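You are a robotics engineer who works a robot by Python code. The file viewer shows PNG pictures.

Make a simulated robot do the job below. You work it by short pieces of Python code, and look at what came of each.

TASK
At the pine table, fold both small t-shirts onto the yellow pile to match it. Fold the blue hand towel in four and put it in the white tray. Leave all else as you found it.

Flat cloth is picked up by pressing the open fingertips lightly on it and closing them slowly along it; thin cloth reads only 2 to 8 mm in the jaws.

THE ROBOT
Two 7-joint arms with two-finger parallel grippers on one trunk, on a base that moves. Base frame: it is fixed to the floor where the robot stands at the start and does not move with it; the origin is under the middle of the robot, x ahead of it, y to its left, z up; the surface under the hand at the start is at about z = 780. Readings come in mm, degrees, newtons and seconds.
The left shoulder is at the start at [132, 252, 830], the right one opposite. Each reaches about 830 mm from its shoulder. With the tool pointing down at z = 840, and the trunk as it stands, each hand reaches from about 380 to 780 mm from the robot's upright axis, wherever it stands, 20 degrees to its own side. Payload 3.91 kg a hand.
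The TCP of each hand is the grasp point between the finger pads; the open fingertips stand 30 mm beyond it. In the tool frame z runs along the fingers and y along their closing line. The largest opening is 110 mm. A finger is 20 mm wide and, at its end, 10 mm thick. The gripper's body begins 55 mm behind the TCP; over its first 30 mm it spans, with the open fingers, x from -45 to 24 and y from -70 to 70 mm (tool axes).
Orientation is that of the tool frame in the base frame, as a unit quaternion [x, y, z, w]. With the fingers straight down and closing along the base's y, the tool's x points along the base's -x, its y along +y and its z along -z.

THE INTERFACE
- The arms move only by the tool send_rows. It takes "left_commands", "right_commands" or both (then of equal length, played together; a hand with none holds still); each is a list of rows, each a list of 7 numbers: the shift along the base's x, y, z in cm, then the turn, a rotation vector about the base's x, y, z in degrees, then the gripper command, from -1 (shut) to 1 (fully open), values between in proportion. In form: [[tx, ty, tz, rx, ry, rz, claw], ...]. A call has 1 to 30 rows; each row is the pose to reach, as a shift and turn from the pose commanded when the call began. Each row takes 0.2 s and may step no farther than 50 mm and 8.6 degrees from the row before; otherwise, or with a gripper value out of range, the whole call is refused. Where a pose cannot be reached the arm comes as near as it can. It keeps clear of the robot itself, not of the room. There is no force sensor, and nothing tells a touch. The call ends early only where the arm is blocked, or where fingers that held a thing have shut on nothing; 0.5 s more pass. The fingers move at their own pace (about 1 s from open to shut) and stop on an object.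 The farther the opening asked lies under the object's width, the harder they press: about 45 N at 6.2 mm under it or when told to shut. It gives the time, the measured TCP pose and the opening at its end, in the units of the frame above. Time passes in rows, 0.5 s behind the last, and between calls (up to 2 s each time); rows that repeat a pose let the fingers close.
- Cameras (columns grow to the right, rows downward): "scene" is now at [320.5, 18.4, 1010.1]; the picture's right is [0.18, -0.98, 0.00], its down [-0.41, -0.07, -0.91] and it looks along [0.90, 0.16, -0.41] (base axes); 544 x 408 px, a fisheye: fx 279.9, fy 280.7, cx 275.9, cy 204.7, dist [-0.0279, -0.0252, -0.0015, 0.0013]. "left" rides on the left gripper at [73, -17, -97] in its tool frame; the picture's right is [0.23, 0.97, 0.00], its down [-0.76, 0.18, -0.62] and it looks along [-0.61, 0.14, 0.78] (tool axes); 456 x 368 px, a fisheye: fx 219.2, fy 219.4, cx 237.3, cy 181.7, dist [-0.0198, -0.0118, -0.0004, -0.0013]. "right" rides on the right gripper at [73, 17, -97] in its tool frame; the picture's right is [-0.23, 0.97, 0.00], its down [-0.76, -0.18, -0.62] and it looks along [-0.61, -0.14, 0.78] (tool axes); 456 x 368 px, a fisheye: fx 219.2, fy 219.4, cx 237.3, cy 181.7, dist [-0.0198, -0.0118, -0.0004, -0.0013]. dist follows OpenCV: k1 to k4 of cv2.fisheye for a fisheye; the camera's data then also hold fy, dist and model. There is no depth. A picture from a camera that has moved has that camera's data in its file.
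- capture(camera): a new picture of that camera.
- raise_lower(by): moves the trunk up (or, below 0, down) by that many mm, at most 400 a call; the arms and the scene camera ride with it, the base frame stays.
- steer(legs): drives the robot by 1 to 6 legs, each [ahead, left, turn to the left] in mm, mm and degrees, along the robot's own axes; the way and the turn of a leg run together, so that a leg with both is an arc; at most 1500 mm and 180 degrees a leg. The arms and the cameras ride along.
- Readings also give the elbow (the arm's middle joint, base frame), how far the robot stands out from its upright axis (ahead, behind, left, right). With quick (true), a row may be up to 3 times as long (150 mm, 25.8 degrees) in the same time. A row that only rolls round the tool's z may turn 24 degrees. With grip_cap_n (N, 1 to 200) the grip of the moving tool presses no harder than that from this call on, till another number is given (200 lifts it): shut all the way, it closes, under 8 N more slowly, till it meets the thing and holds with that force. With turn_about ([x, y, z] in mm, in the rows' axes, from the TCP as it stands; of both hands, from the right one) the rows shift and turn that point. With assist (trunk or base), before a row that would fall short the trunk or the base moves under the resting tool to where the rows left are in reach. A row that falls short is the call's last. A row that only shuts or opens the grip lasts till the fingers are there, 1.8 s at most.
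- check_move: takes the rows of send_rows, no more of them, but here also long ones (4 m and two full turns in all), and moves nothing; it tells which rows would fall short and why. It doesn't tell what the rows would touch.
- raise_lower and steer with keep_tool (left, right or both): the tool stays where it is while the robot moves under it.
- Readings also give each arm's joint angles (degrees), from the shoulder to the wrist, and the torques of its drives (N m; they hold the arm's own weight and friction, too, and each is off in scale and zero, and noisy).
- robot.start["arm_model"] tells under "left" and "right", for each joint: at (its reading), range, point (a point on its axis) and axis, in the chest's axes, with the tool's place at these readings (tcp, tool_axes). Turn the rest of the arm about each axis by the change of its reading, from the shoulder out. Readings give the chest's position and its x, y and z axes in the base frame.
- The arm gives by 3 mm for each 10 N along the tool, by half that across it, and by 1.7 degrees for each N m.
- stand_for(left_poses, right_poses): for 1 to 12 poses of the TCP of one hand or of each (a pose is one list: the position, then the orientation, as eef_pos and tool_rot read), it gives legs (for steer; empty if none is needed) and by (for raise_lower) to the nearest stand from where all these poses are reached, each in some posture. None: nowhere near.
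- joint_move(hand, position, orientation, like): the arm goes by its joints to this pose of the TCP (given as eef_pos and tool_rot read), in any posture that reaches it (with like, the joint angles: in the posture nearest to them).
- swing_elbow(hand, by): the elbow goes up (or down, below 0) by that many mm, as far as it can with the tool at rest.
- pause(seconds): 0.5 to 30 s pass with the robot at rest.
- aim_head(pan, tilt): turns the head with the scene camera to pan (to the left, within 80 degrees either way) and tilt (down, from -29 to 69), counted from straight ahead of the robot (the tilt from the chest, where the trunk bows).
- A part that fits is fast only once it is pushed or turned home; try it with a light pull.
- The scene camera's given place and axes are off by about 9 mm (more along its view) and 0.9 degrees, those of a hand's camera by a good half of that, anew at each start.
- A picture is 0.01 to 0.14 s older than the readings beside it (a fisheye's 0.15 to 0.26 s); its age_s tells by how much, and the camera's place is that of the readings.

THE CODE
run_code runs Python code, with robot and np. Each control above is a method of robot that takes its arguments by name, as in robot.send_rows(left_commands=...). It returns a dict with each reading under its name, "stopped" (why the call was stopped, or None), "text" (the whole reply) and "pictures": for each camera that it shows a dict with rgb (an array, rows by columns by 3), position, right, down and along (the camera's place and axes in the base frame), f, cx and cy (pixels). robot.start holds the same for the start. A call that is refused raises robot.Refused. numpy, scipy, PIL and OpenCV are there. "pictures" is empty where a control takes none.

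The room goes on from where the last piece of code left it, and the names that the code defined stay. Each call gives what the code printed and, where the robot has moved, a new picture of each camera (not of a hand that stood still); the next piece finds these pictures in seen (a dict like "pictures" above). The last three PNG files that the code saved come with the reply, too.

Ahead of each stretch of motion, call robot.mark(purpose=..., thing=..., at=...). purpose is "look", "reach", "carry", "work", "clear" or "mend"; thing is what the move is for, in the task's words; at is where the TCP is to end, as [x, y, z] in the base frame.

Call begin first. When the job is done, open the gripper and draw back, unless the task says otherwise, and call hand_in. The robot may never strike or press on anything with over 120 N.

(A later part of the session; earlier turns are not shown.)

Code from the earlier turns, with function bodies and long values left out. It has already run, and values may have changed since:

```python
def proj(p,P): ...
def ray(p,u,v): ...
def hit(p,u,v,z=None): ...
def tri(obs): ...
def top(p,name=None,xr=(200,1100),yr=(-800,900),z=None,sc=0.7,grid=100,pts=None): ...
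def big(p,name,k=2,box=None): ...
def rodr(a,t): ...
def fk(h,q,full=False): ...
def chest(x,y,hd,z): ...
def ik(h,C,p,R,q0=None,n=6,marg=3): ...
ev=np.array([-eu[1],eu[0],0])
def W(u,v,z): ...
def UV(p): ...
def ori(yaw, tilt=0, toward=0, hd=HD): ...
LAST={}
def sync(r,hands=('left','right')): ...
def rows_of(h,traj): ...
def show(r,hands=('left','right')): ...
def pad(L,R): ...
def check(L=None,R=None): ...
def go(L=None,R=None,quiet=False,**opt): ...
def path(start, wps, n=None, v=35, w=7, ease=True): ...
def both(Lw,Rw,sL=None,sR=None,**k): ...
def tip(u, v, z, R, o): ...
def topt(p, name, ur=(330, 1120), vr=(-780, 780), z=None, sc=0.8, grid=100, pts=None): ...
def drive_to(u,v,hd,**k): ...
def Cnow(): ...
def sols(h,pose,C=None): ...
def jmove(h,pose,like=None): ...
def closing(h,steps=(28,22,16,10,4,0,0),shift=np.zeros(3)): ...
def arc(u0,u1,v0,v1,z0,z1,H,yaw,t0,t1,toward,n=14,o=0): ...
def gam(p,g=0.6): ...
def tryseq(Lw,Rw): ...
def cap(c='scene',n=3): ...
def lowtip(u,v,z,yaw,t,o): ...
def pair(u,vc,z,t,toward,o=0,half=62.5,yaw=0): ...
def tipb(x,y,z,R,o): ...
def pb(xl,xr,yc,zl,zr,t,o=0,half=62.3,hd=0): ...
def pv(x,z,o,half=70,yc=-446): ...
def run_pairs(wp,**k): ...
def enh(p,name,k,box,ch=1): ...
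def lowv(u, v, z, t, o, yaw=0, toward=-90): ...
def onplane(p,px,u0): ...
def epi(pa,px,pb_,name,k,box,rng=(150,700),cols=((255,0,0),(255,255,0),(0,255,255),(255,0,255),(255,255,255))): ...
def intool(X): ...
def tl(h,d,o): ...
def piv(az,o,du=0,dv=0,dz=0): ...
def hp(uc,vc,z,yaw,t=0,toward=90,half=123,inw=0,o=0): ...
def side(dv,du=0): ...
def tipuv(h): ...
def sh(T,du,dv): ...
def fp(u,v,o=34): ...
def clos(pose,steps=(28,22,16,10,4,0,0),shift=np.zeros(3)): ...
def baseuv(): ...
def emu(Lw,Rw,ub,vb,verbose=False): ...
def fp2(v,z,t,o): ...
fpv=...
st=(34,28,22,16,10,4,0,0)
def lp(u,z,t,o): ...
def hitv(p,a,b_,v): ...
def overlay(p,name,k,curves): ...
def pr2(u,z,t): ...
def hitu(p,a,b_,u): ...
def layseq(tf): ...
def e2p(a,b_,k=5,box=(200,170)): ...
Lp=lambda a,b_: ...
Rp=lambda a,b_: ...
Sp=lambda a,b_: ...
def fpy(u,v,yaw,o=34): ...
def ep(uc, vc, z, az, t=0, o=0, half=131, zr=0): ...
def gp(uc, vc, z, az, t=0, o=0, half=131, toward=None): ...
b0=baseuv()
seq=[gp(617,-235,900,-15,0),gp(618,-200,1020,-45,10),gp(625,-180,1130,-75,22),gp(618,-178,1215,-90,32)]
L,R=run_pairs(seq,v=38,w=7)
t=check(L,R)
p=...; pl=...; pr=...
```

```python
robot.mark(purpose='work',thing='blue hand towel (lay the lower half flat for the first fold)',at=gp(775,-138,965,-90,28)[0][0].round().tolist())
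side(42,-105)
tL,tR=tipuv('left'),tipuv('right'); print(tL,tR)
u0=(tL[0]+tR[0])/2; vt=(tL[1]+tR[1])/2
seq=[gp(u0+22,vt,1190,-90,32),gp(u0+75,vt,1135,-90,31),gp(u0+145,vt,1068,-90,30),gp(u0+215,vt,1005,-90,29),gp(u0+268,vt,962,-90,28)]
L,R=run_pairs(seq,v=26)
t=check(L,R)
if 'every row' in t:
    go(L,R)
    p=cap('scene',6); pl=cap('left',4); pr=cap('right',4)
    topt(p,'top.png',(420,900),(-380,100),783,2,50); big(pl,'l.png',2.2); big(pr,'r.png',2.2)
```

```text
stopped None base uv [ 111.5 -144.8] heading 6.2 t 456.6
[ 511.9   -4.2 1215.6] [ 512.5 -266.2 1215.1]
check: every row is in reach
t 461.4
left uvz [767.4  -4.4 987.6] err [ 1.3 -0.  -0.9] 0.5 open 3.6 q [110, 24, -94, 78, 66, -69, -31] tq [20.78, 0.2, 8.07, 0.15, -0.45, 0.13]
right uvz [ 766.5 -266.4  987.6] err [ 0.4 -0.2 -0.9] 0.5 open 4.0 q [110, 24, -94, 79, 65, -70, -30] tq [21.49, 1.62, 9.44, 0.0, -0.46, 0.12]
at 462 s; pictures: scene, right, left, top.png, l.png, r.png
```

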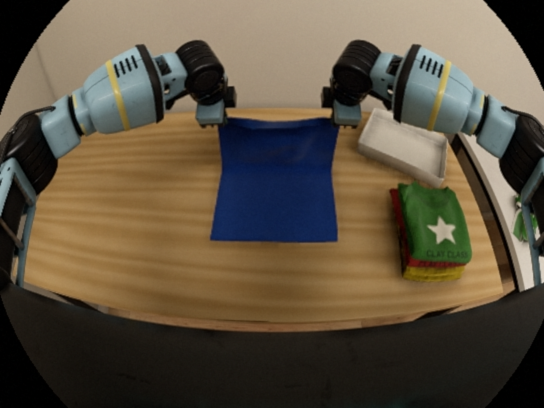

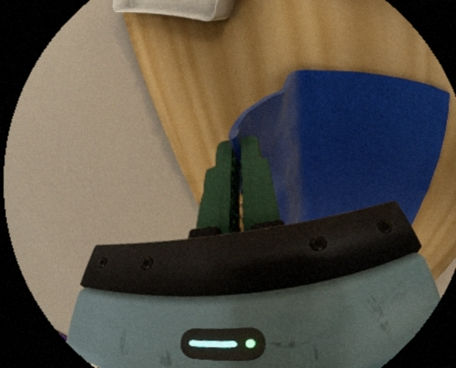

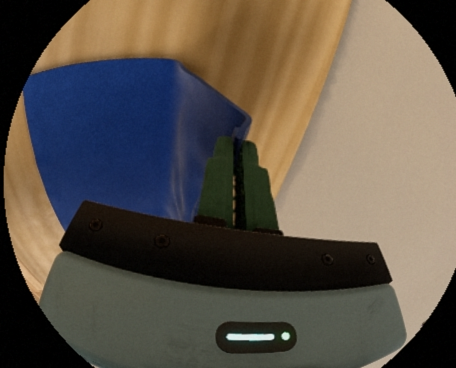

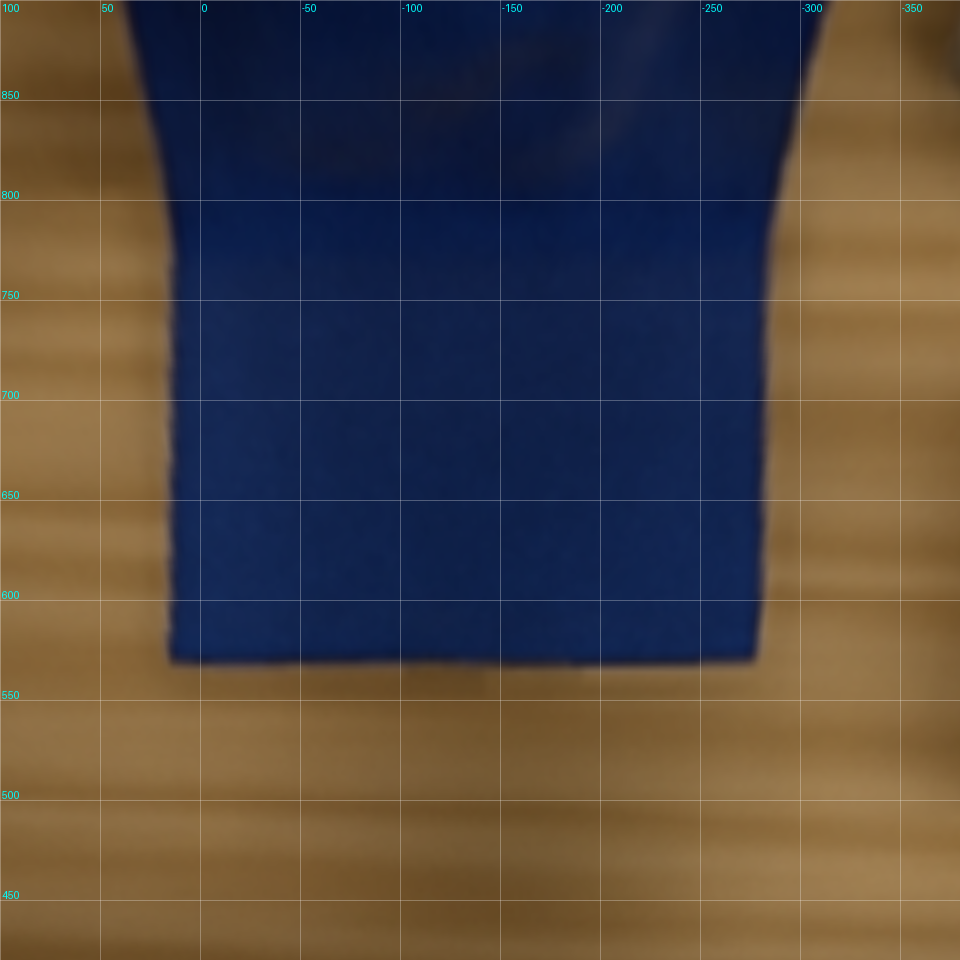

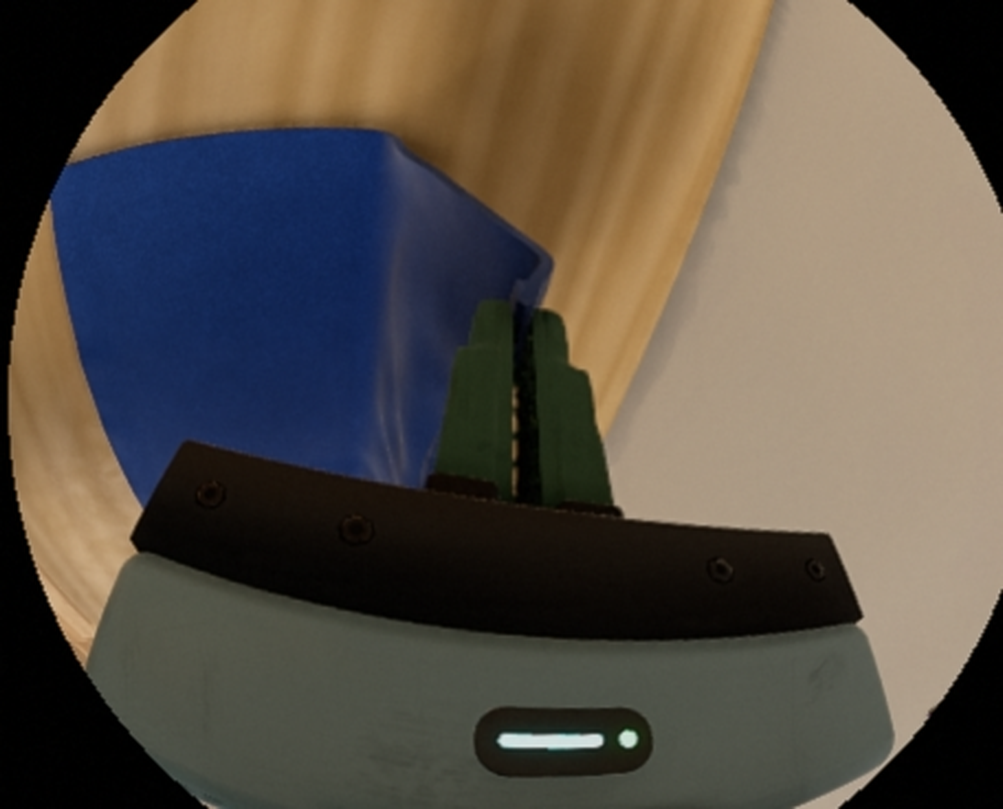

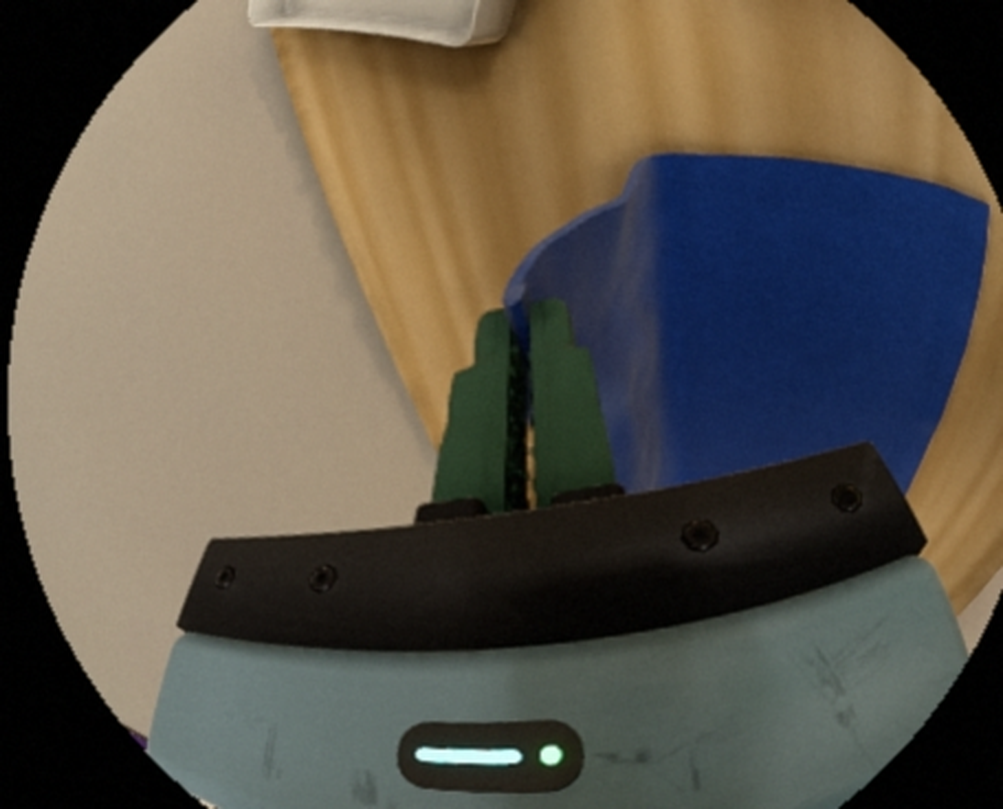

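```python
print('left side',[UV(hit(pl,a/2.2,b_/2.2,783)) for a,b_ in ((300,128),(150,142),(70,163))])
print('right side',[UV(hit(pr,a/2.2,b_/2.2,783)) for a,b_ in ((720,153),(880,172),(988,206))])
print('free edge',UV(hit(pl,80/2.2,365/2.2,783)),UV(hit(pr,950/2.2,390/2.2,783)))
vt2=vt+2
seq=[gp(712,vt2,942,-90,28),gp(652,vt2,898,-90,30),gp(616,vt2,843,-90,33),gp(602,vt2,800,-90,35)]
L,R=run_pairs(seq,v=24)
t=check(L,R)
if 'every row' in t:
    robot.mark(purpose='work',thing='blue hand towel (first fold)',at=L[-1][0].round().tolist())
    go(L,R)
    p=cap('scene',6); pl=cap('left',4); pr=cap('right',4)
    topt(p,'top.png',(480,850),(-330,70),783,2.5,50)
    topt(pl,'tl.png',(520,820),(-100,80),783,3,20); topt(pr,'tr.png',(520,820),(-340,-160),783,3,20)
```

```text
left side [array([728.4,  24.3, 783. ]), array([638.2,  25.3, 783. ]), array([581.6,  24.6, 783. ])]
right side [array([ 742.2, -282.4,  783. ]), array([ 645.2, -279.3,  783. ]), array([ 566.2, -273.9,  783. ])]
free edge [ 563.4 -112.3  783. ] [ 566.3 -138.2  783. ]
check: every row is in reach
t 465.2
left uvz [585.6  -2.4 824. ] err [ 0.8 -0.2 -0.6] 0.1 open 3.6 q [93, 35, -108, 114, 27, -72, 7] tq [15.11, 0.28, 7.07, 2.38, -0.58, -0.09]
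right uvz [ 585.5 -264.7  824.4] err [ 0.8 -0.5 -0.2] 0.1 open 4.0 q [93, 34, -107, 114, 27, -74, 8] tq [14.94, 1.64, 8.31, 2.24, -0.63, -0.01]
at 465 s; pictures: scene, right, left, top.png, tl.png, tr.png
```

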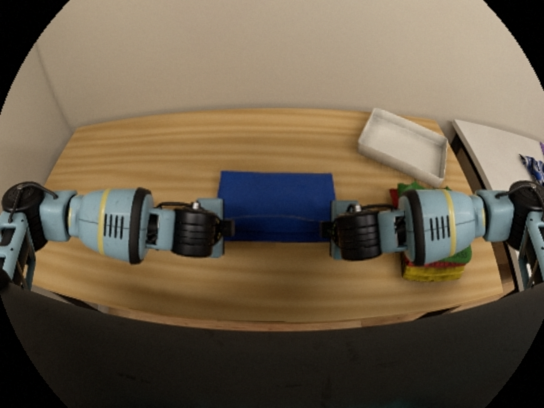

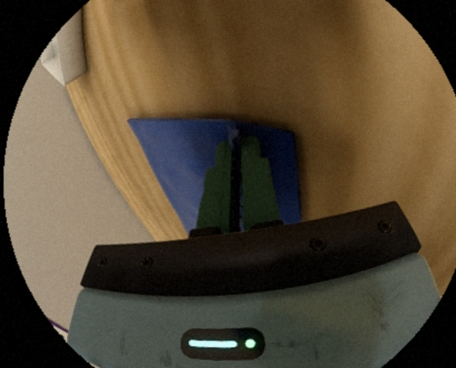

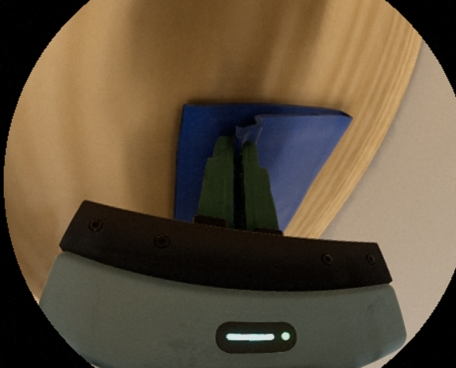

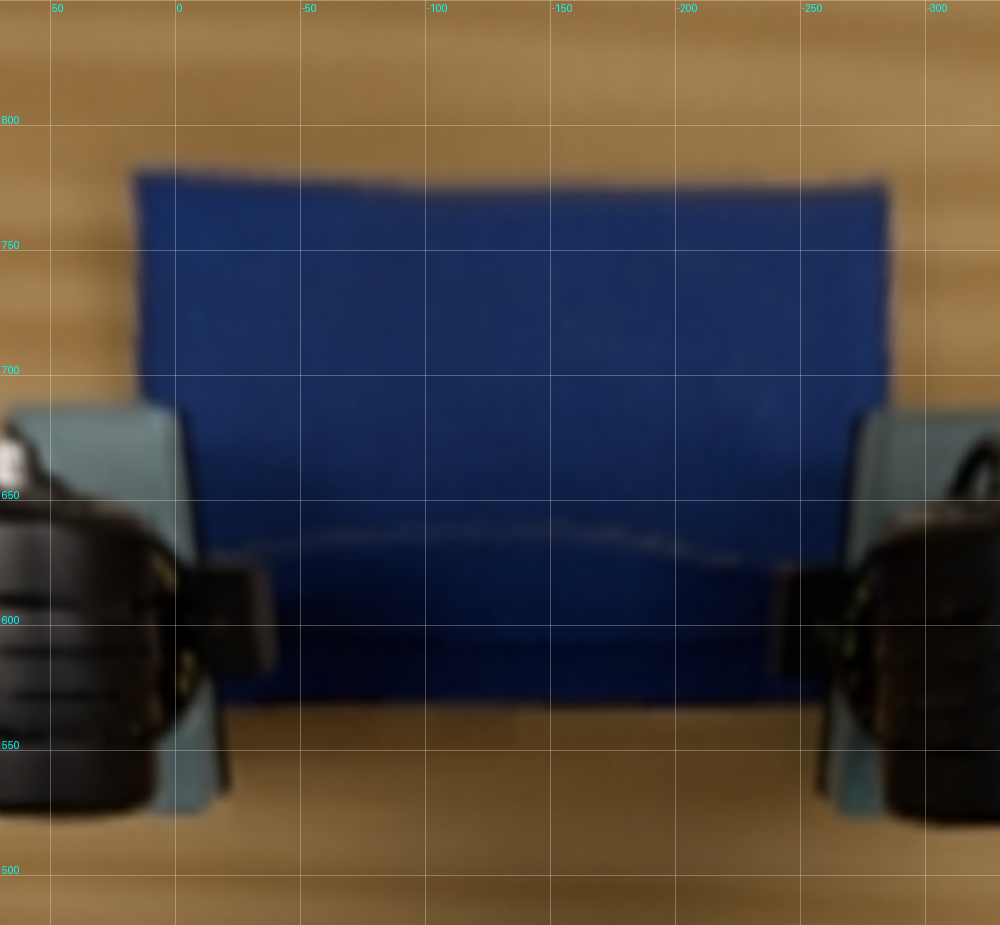

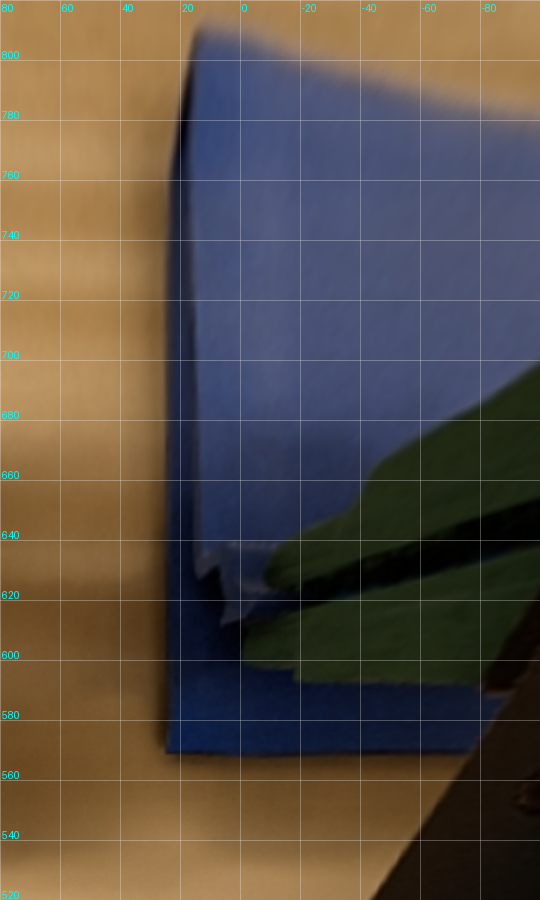

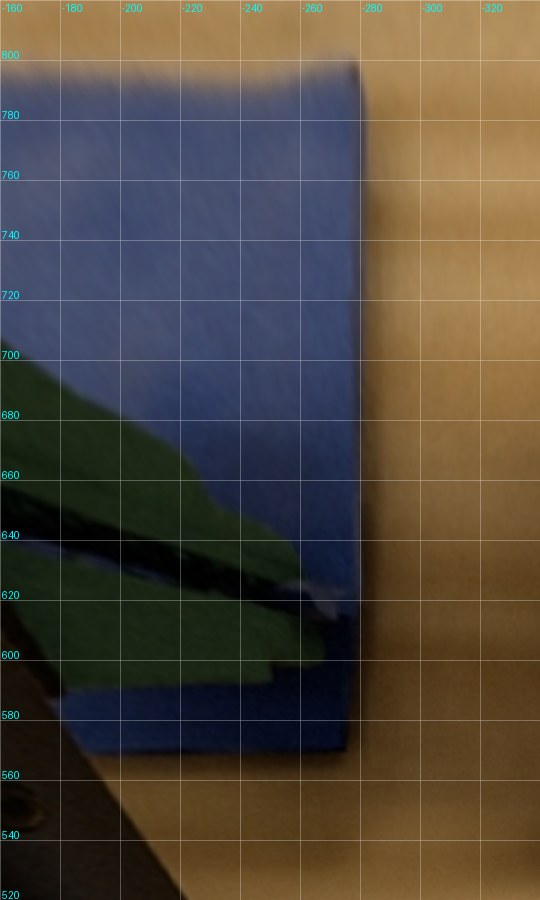

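```python
vt3=vt2+3
s0=gp(601,vt3,801,-90,34,22)
seq=[gp(578,vt3,797,-90,20,22),gp(552,vt3,798,-90,10,22),gp(540,vt3,845,-90,3,30),gp(545,vt3-10,895,-90,0,36,half=150)]
L2,R2=run_pairs(seq,sL=s0[0],sR=s0[1],v=20,w=6)
L=[s0[0]]*3+L2; R=[s0[1]]*3+R2
t=check(L,R)
if 'every row' in t:
    robot.mark(purpose='clear',thing='blue hand towel (lay the edge flat)',at=L[-1][0].round().tolist())
    go(L,R)
    p=cap('scene',6); pl=cap('left',4); pr=cap('right',4)
    topt(p,'top.png',(480,850),(-330,70),784,2.5,50)
    topt(pl,'tl.png',(520,820),(-160,80),785,3,20); topt(pr,'tr.png',(520,820),(-340,-100),785,3,20)
```

```text
check: every row is in reach
t 468.8
left uvz [545.5   9.9 925. ] err [0.4 0.1 0. ] 0.2 open 36.8 q [107, 38, -98, 112, 83, -82, -16] tq [16.57, 0.2, 7.91, 0.73, 0.03, -0.12]
right uvz [ 546.1 -290.7  924.7] err [ 1.1 -0.4 -0.3] 0.2 open 35.2 q [106, 39, -96, 112, 82, -83, -15] tq [16.47, 1.27, 8.89, 0.88, 0.0, 0.03]
at 469 s; pictures: scene, right, left, top.png, tl.png, tr.png
```

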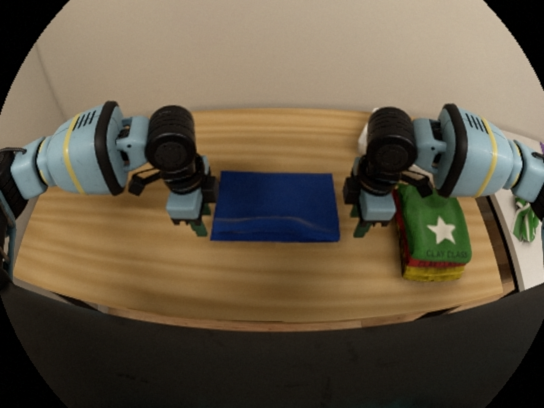

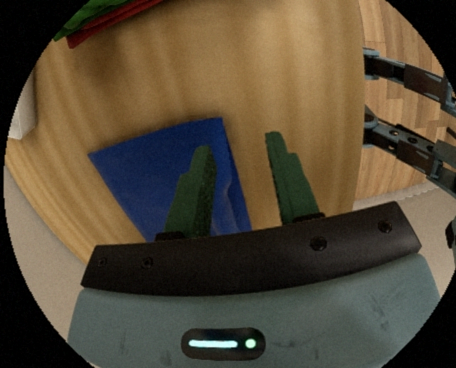

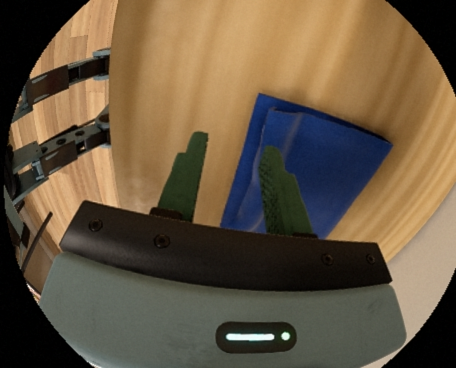

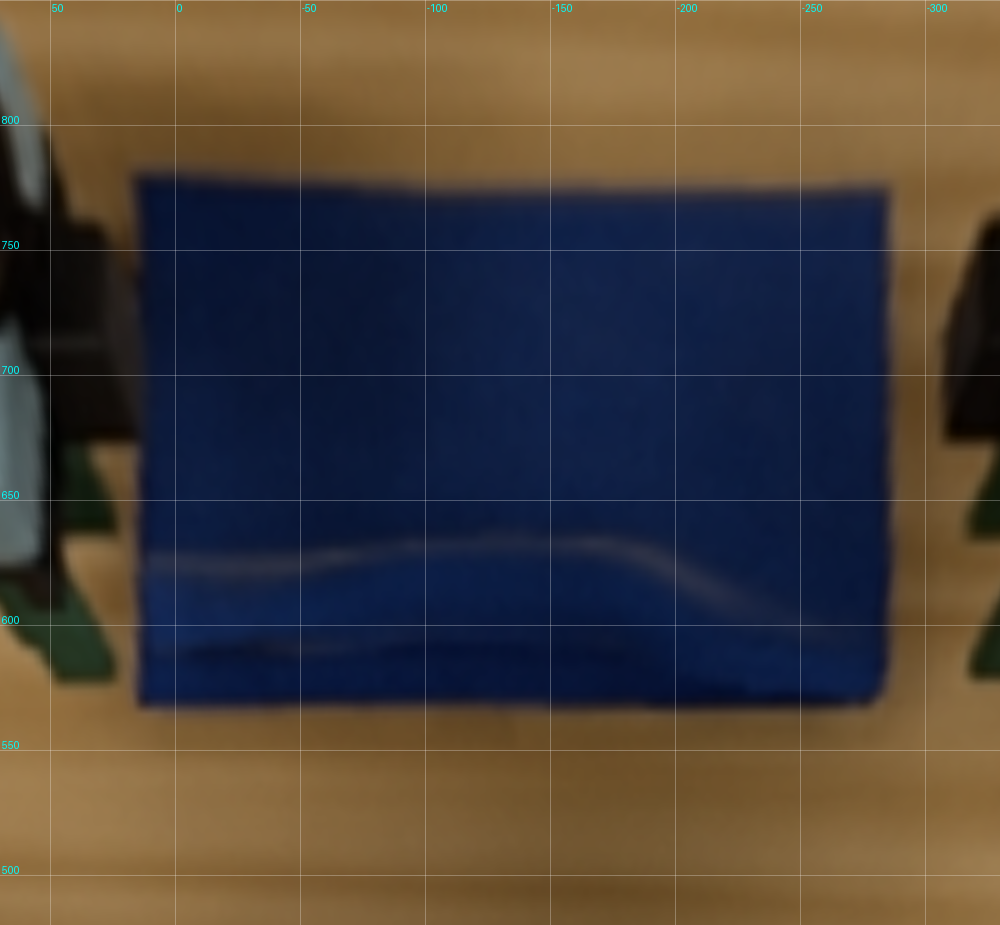

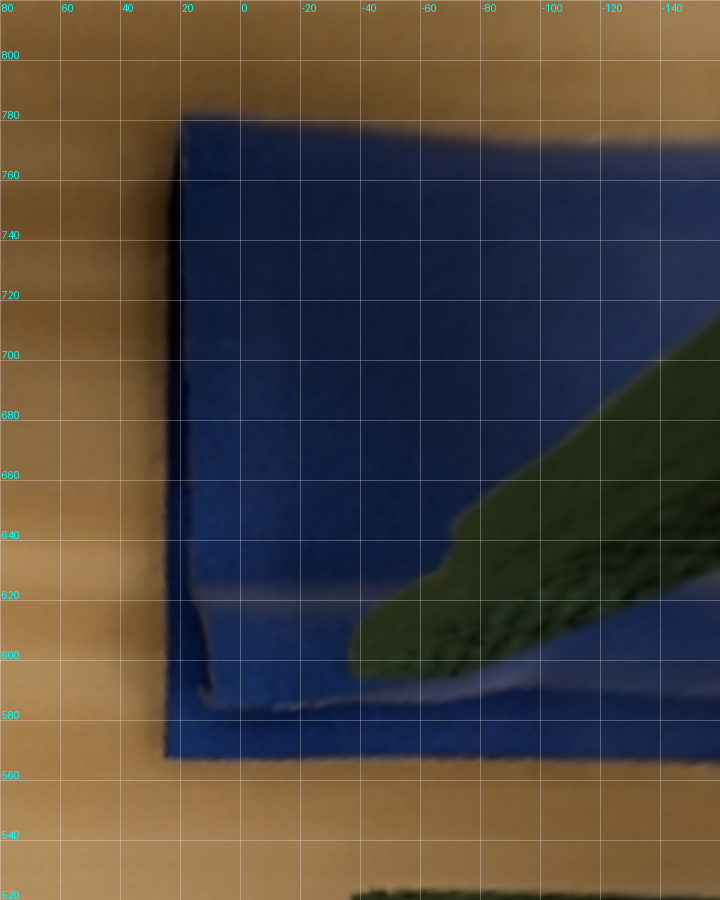

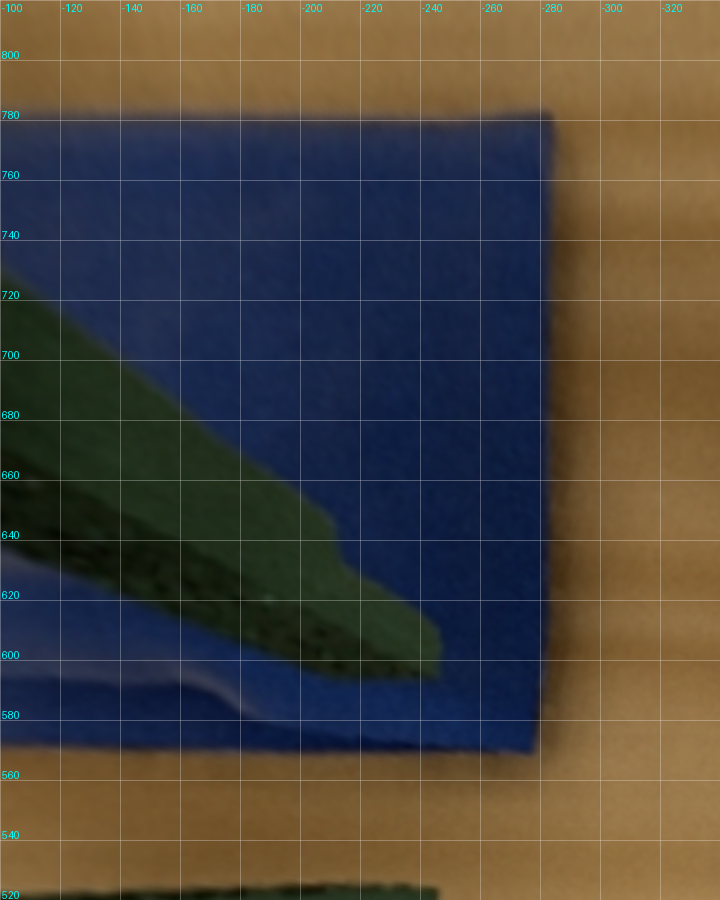

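```python
pl=cap('left',10); pr=cap('right',10); p=cap('scene',10)
enh(pl,'el.png',8,(215,80,335,240)); enh(pr,'er.png',8,(170,105,270,245)); enh(p,'e.png',8,(205,200,345,250))
```

```text
at 469 s; pictures: el.png, er.png, e.png
```

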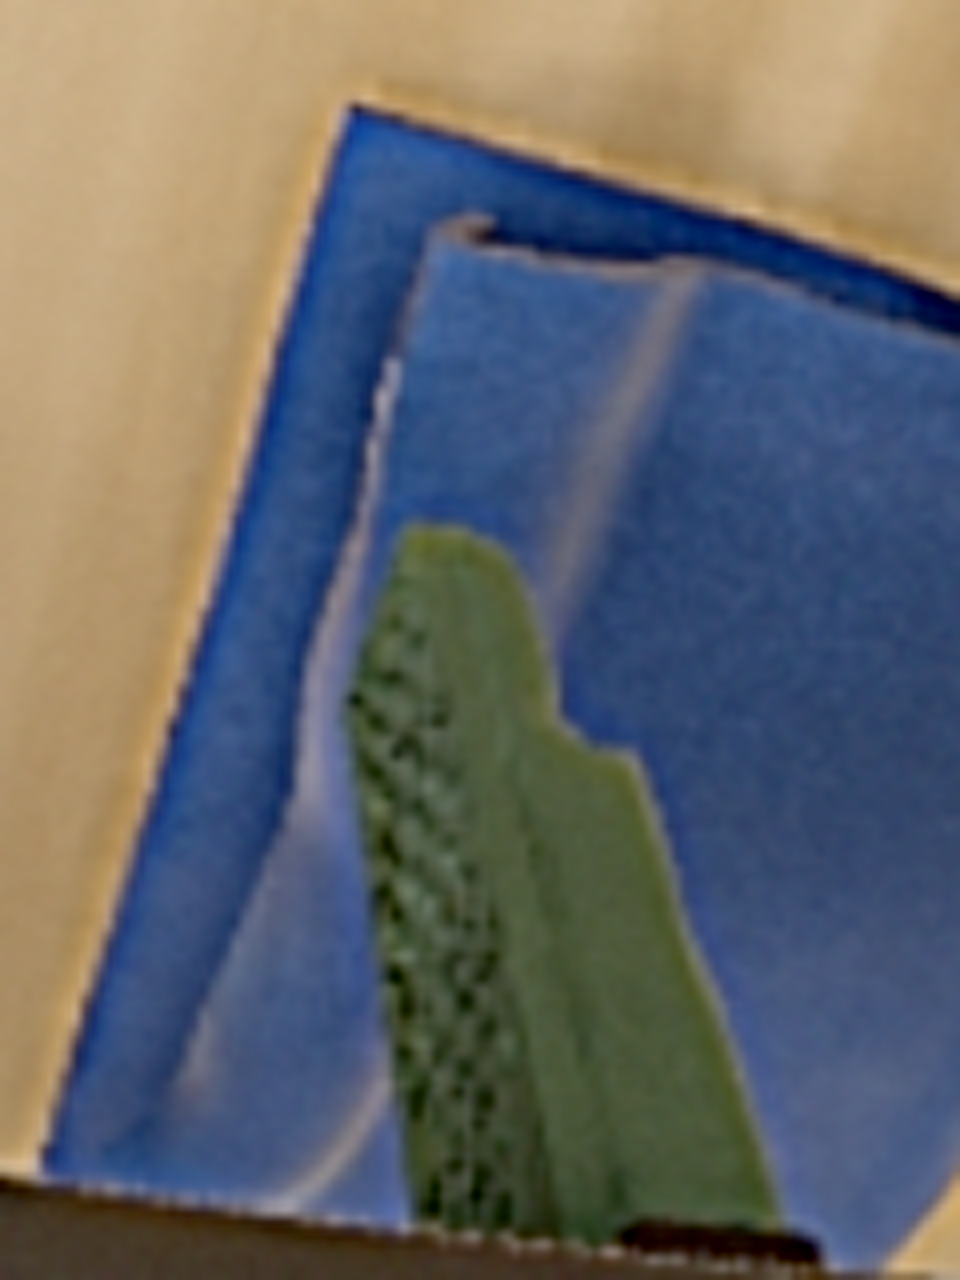

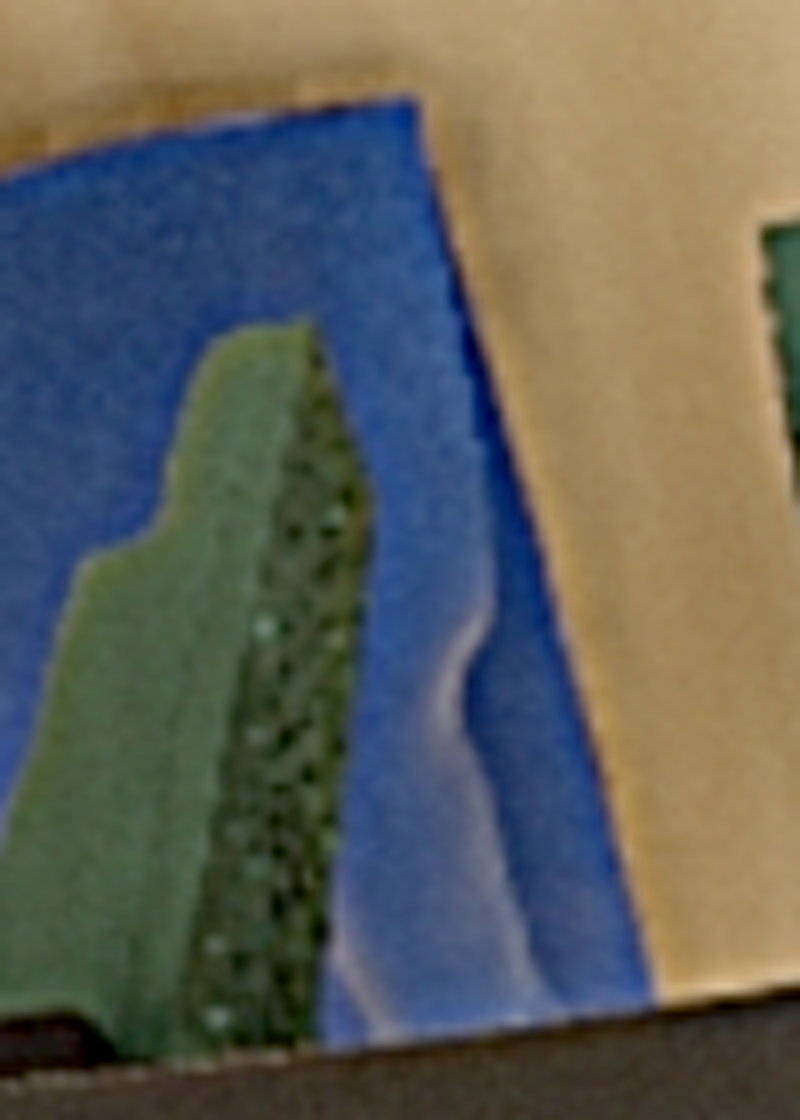

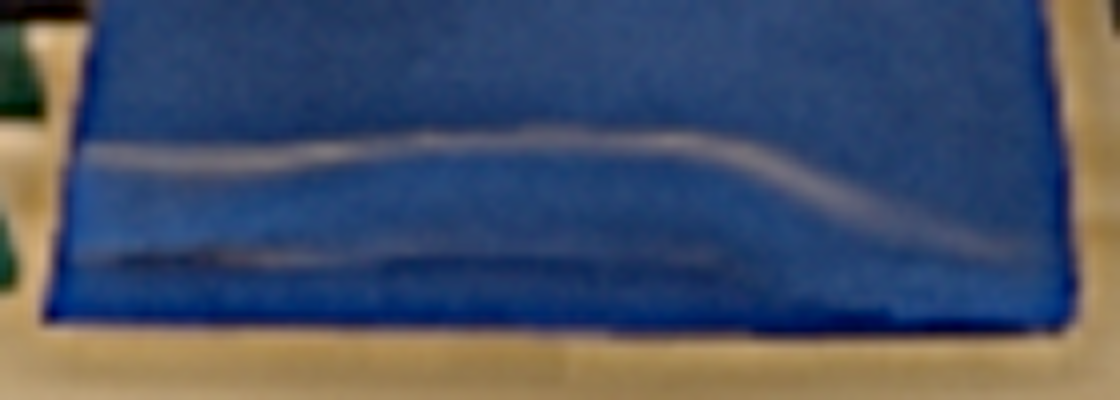

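```python
un,uf=631,759
def sp(v,z,t=0,o=0,un_=None,uf_=None,zr=0,dvf=0):
    # left = near (yaw 0), right = far (yaw 180); fingers lean by t toward +v
    return tip(un if un_ is None else un_,v,z,ori(0,t,90),o),tip(uf if uf_ is None else uf_,v+dvf,z+zr,ori(180,t,90),o)
def emu2(Lw,Rw,ub,vb): return emu(Lw,Rw,ub,vb)
g2L=[tip(660,75,890,ori(-45),38),tip(un-5,25,860,ori(-6),40),sp(7,825,0,40)[0],sp(7,779,0,40)[0],sp(-40,870)[0]]
g2R=[tip(735,-130,895,ori(135),38),tip(uf,-20,870,ori(174),40),sp(7,825,0,40)[1],sp(7,780,0,40)[1],sp(-40,870)[1]]
for ub,vb,step in ((255,-90,-125),(255,-110,-110),(255,-130,-90),(235,-110,-110),(255,-150,-60),(255,-170,0)):
    seq=[sp(-100,895,4),sp(min(-190,-100+step),870,10),sp(-243,800,12),sp(-260,805,8,60)]
    Lw=sh(g2L,0,step)+sh([seq[0][0]],0,step)+[s[0] for s in seq[1:]]; Rw=sh(g2R,0,step)+sh([seq[0][1]],0,step)+[s[1] for s in seq[1:]]
    print(ub,vb,step,emu(Lw,Rw,ub,vb+step))
```

```text
255 -90 -125 OK
255 -110 -110 OK
255 -130 -90 right hand would fall short: row 9 (row 9: the arm would meet the robot's body; short by 29.0 mm and 0.0 degre
235 -110 -110 right hand would fall short: row 9 (row 9: the arm would meet the robot's body; short by 8.0 mm and 0.0 degree
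255 -150 -60 right hand would fall short: row 8, 9, 10 (row 8: the arm would meet the robot's body; short by 34.0 mm and 4.
255 -170 0 right hand would fall short: row 8, 9, 10, 11 (row 8: the arm would meet the robot's body; short by 33.0 mm an
at 469 s; pictures: scene
```

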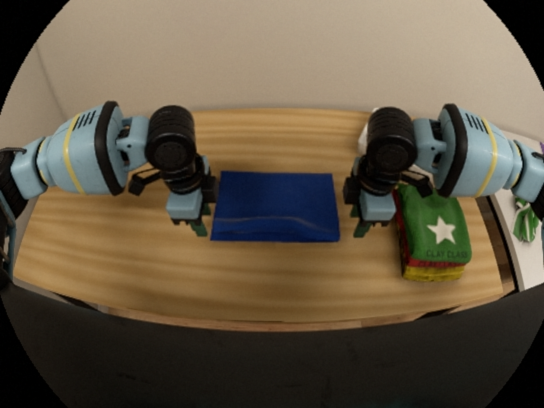

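```python
for ub,vb in ((255,-108),(270,-115),(240,-105)):
    seq=[sp(-100,895,4),sp(-190,870,10),sp(-243,800,10),sp(-262,805,4,60),sp(-264,780,0,44),sp(-250,900,0,0)]
    print(ub,vb,emu(g2L+[s[0] for s in seq],g2R+[s[1] for s in seq],ub,vb))
```

```text
255 -108 OK
270 -115 OK
240 -105 left hand would fall short: row 16, 17 (row 16: the arm would meet the robot's body; short by 15.0 mm and 1.0
at 469 s; pictures: scene
```

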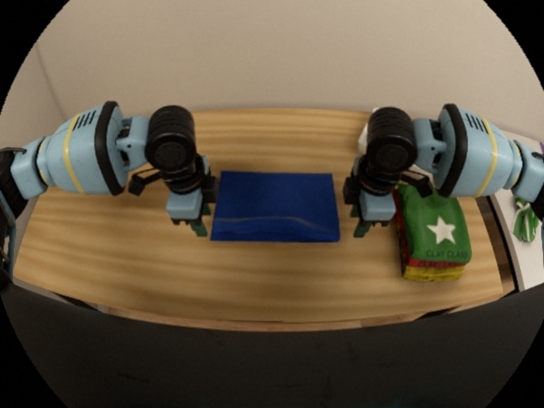

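```python
robot.mark(purpose='reach',thing='blue hand towel (left edge, for the second fold)',at=sp(7,779,0,40)[0][0].round().tolist())
drive_to(266,-112,5.5)
print(tipuv('left'),tipuv('right'))
Lw=[tip(655,60,888,ori(-45),38),tip(un-4,20,858,ori(-6),40),sp(7,825,0,40)[0]]
Rw=[tip(738,-140,893,ori(135),38),tip(uf,-22,865,ori(174),40),sp(7,825,0,40)[1]]
L,R=both(Lw,Rw,w=8)
t=check(L+[sp(7,779,0,40)[0]],R+[sp(7,780,0,40)[1]])
if 'every row' in t:
    go(L,R)
    pl=cap('left',6); pr=cap('right',6)
    topt(pl,'tl.png',(550,800),(-90,70),784,4,20,pts=fpv(un,7)); topt(pr,'tr.png',(550,800),(-90,70),784,4,20,pts=fpv(uf,7))
```

```text
stopped None base uv [ 261.5 -110.5] heading 5.6 t 470.8
[702.2  37.5 895.1] [ 699.3 -262.3  894.6]
check: every row is in reach
t 474.3
left uvz [631.4   6.7 854.3] err [ 0.4 -0.2 -0.7] 0.2 open 39.6 q [94, 35, -98, 120, 69, -82, 87] tq [14.43, 1.01, 6.77, 2.69, 0.02, 0.04]
right uvz [759.8   6.9 855. ] err [ 0.8 -0.   0. ] 0.3 open 40.8 q [98, -12, -99, 54, 83, -78, -111] tq [19.35, -1.15, 7.63, 0.98, 0.08, -0.03]
at 474 s; pictures: scene, right, left, tl.png, tr.png
```

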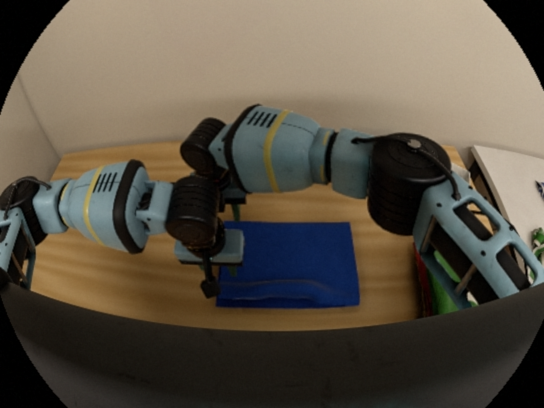

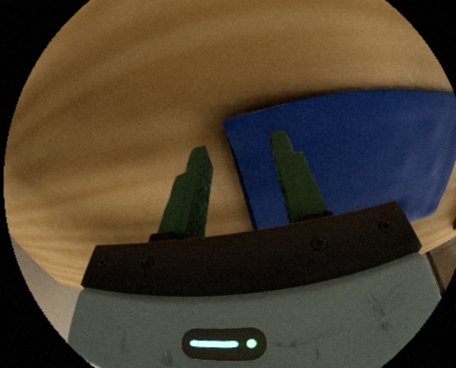

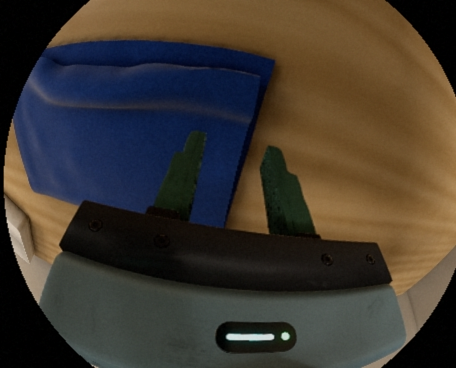

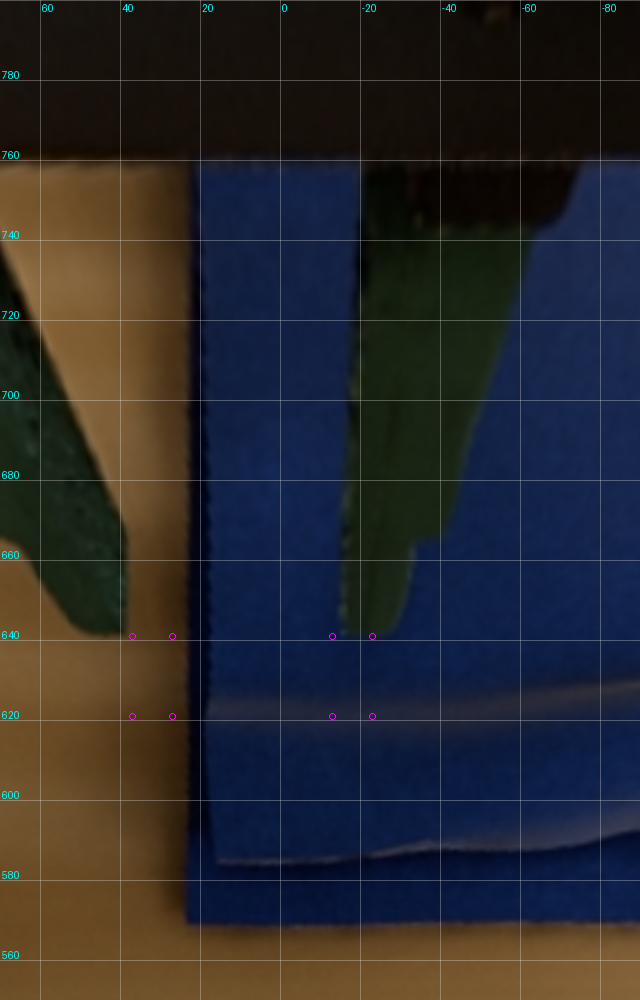

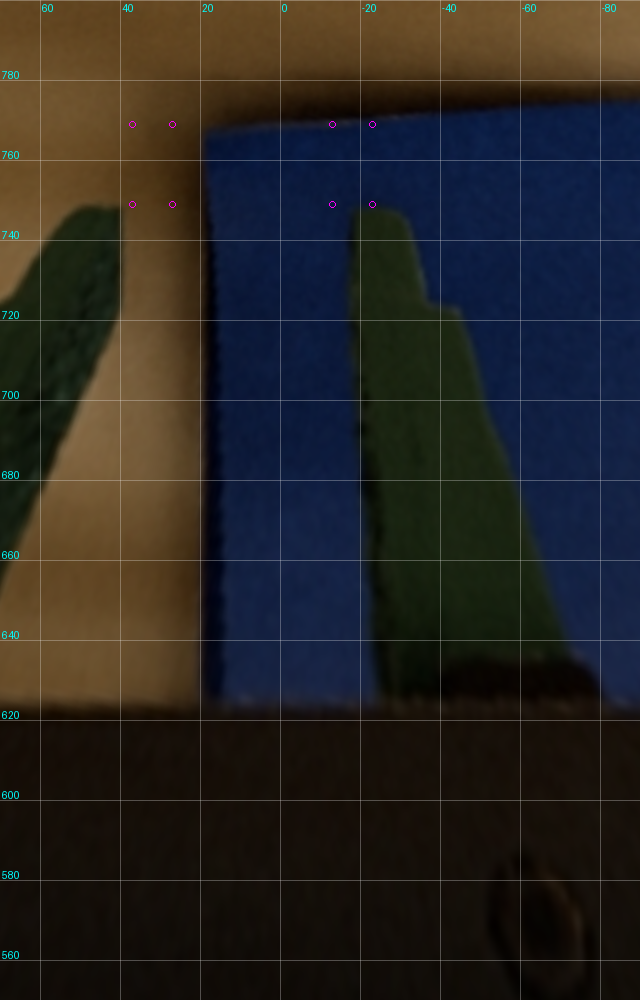

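```python
un,uf=631,756.5
L,R=both([tip(un,4,779.5,ori(0),40)],[tip(uf,2.5,780.5,ori(180),40)],n=4)
L+=clos(L[-1],st,shift=-8*ev); R+=clos(R[-1],st,shift=-8*ev)
r=go(L,R)
if min(r['left_opening'],r['right_opening'])>3:
    L,R=run_pairs([sp(-14,818),sp(-42,860,1),sp(-85,888,3),sp(-125,895,4)],v=24)
    t=check(L,R)
    if 'every row' in t:
        robot.mark(purpose='work',thing='blue hand towel (second fold)',at=sp(-243,800,10)[0][0].round().tolist())
        go(L,R)
pl=cap('left',6); pr=cap('right',6); p=cap('scene',6)
enh(pl,'el.png',3,(60,20,400,260)); enh(pr,'er.png',3,(60,20,400,260)); enh(p,'e.png',5,(200,190,380,330))
```

```text
t 477.0
left uvz [632.   -3.5 814.9] err [0.9 0.6 5.4] 0.6 open 8.8 q [90, 32, -100, 115, 64, -78, 87] tq [9.94, -0.45, 3.18, 1.56, 0.21, 0.26]
right uvz [756.8  -3.4 816. ] err [0.1 2.1 5.5] 0.7 open 10.4 q [94, -12, -100, 53, 80, -75, -112] tq [12.7, -0.9, 4.11, 0.57, 0.15, -0.18]
check: every row is in reach
t 479.7
left uvz [ 632.3 -126.4  924.9] err [ 1.2  0.8 -0. ] 0.4 open 8.0 q [100, 10, -92, 107, 79, -93, 97] tq [15.52, -1.57, 8.23, 2.06, 0.38, -0.12]
right uvz [ 757.1 -126.8  925.5] err [0.6 0.4 0.6] 0.2 open 10.4 q [106, 16, -95, 88, 86, -79, -107] tq [19.42, 0.49, 9.43, -0.34, -0.25, 0.16]
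at 480 s; pictures: scene, right, left, el.png, er.png, e.png
```

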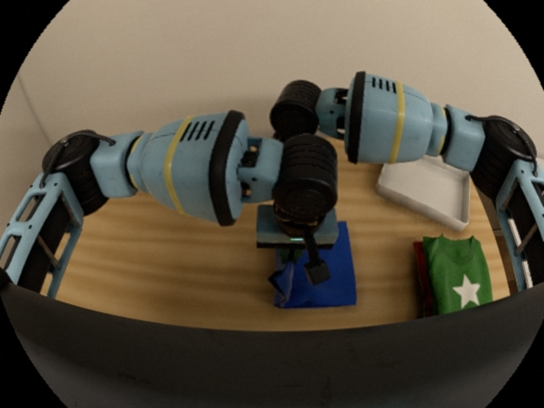

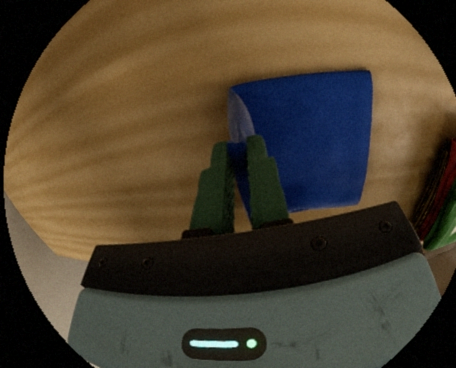

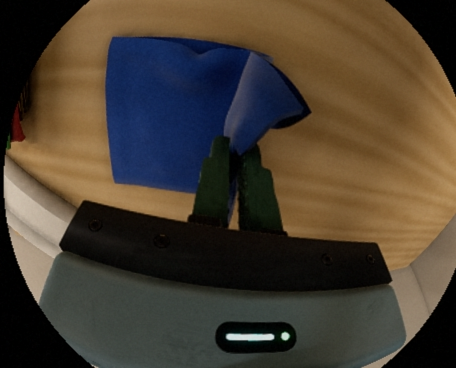

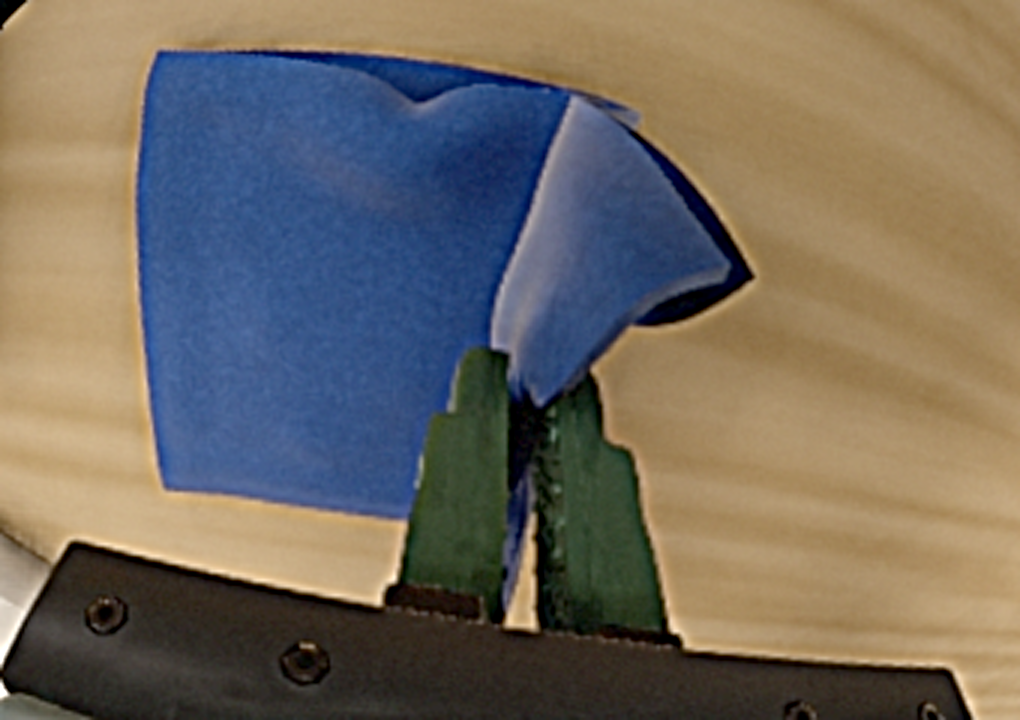

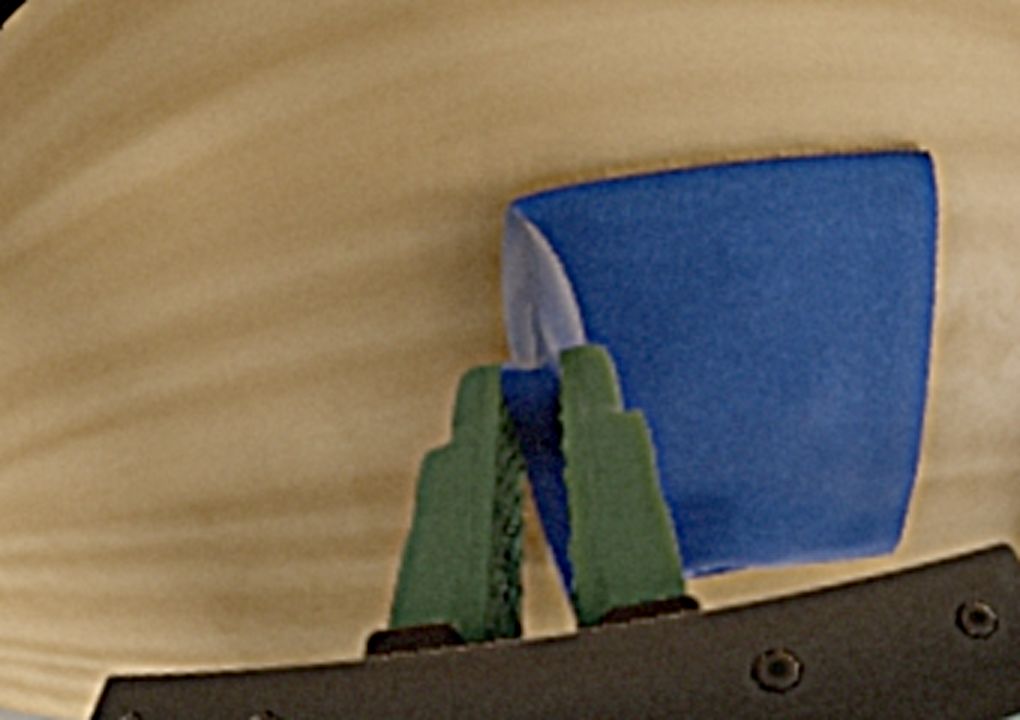

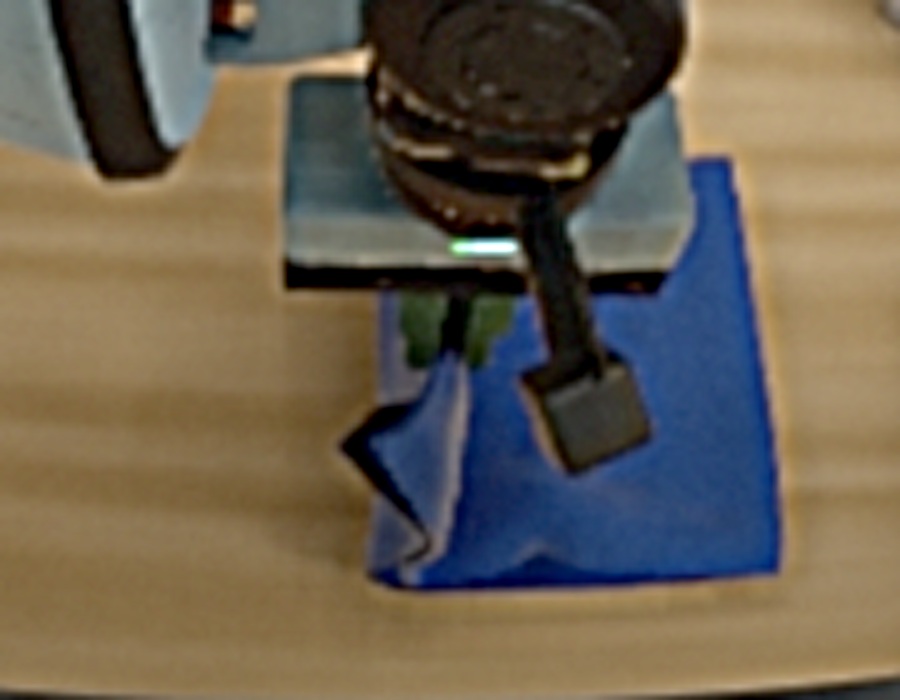

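```python
print('near right corner',UV(hit(pl,158/3+60-.5,50/3+20-.5,784)),'far right',UV(hit(pl,165/3+60-.5,490/3+20-.5,786)),UV(hit(pr,930/3+60-.5,152/3+20-.5,786)),UV(hit(pr,895/3+60-.5,550/3+20-.5,784)))
b0=baseuv()
for step in (0,-25,-45):
  for tt in (20,30):
    seq=[sp(-200,862,tt*.5),sp(-246,802,tt),sp(-270,802,tt*.8,20),sp(-295,805,tt*.5,20),sp(-290,850,0,44),sp(-264,780,0,44)]
    print(step,tt,emu([s[0] for s in seq],[s[1] for s in seq],b0[0],b0[1]+step))
```

```text
near right corner [ 570.5 -269.9  784. ] far right [ 779.1 -271.   786. ] [ 776.2 -276.7  786. ] [ 561.2 -277.   784. ]
0 20 left hand would fall short: row 4, 5 (row 4: the arm would meet the robot's body; short by 35.0 mm and 2.0 deg
0 30 left hand would fall short: row 3, 4, 5, 6 (row 3: the arm would meet the robot's body; short by 11.0 mm and 2
-25 20 left hand would fall short: row 4, 5 (row 4: the arm would meet the robot's body; short by 20.0 mm and 1.0 deg
-25 30 left hand would fall short: row 3, 4, 5, 6 (row 3: the arm would meet the robot's body; short by 7.0 mm and 1.
-45 20 OK
-45 30 left hand would fall short: row 3, 4, 5 (row 3: the arm would meet the robot's body; short by 18.0 mm and 3.0
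at 480 s; pictures: scene
```

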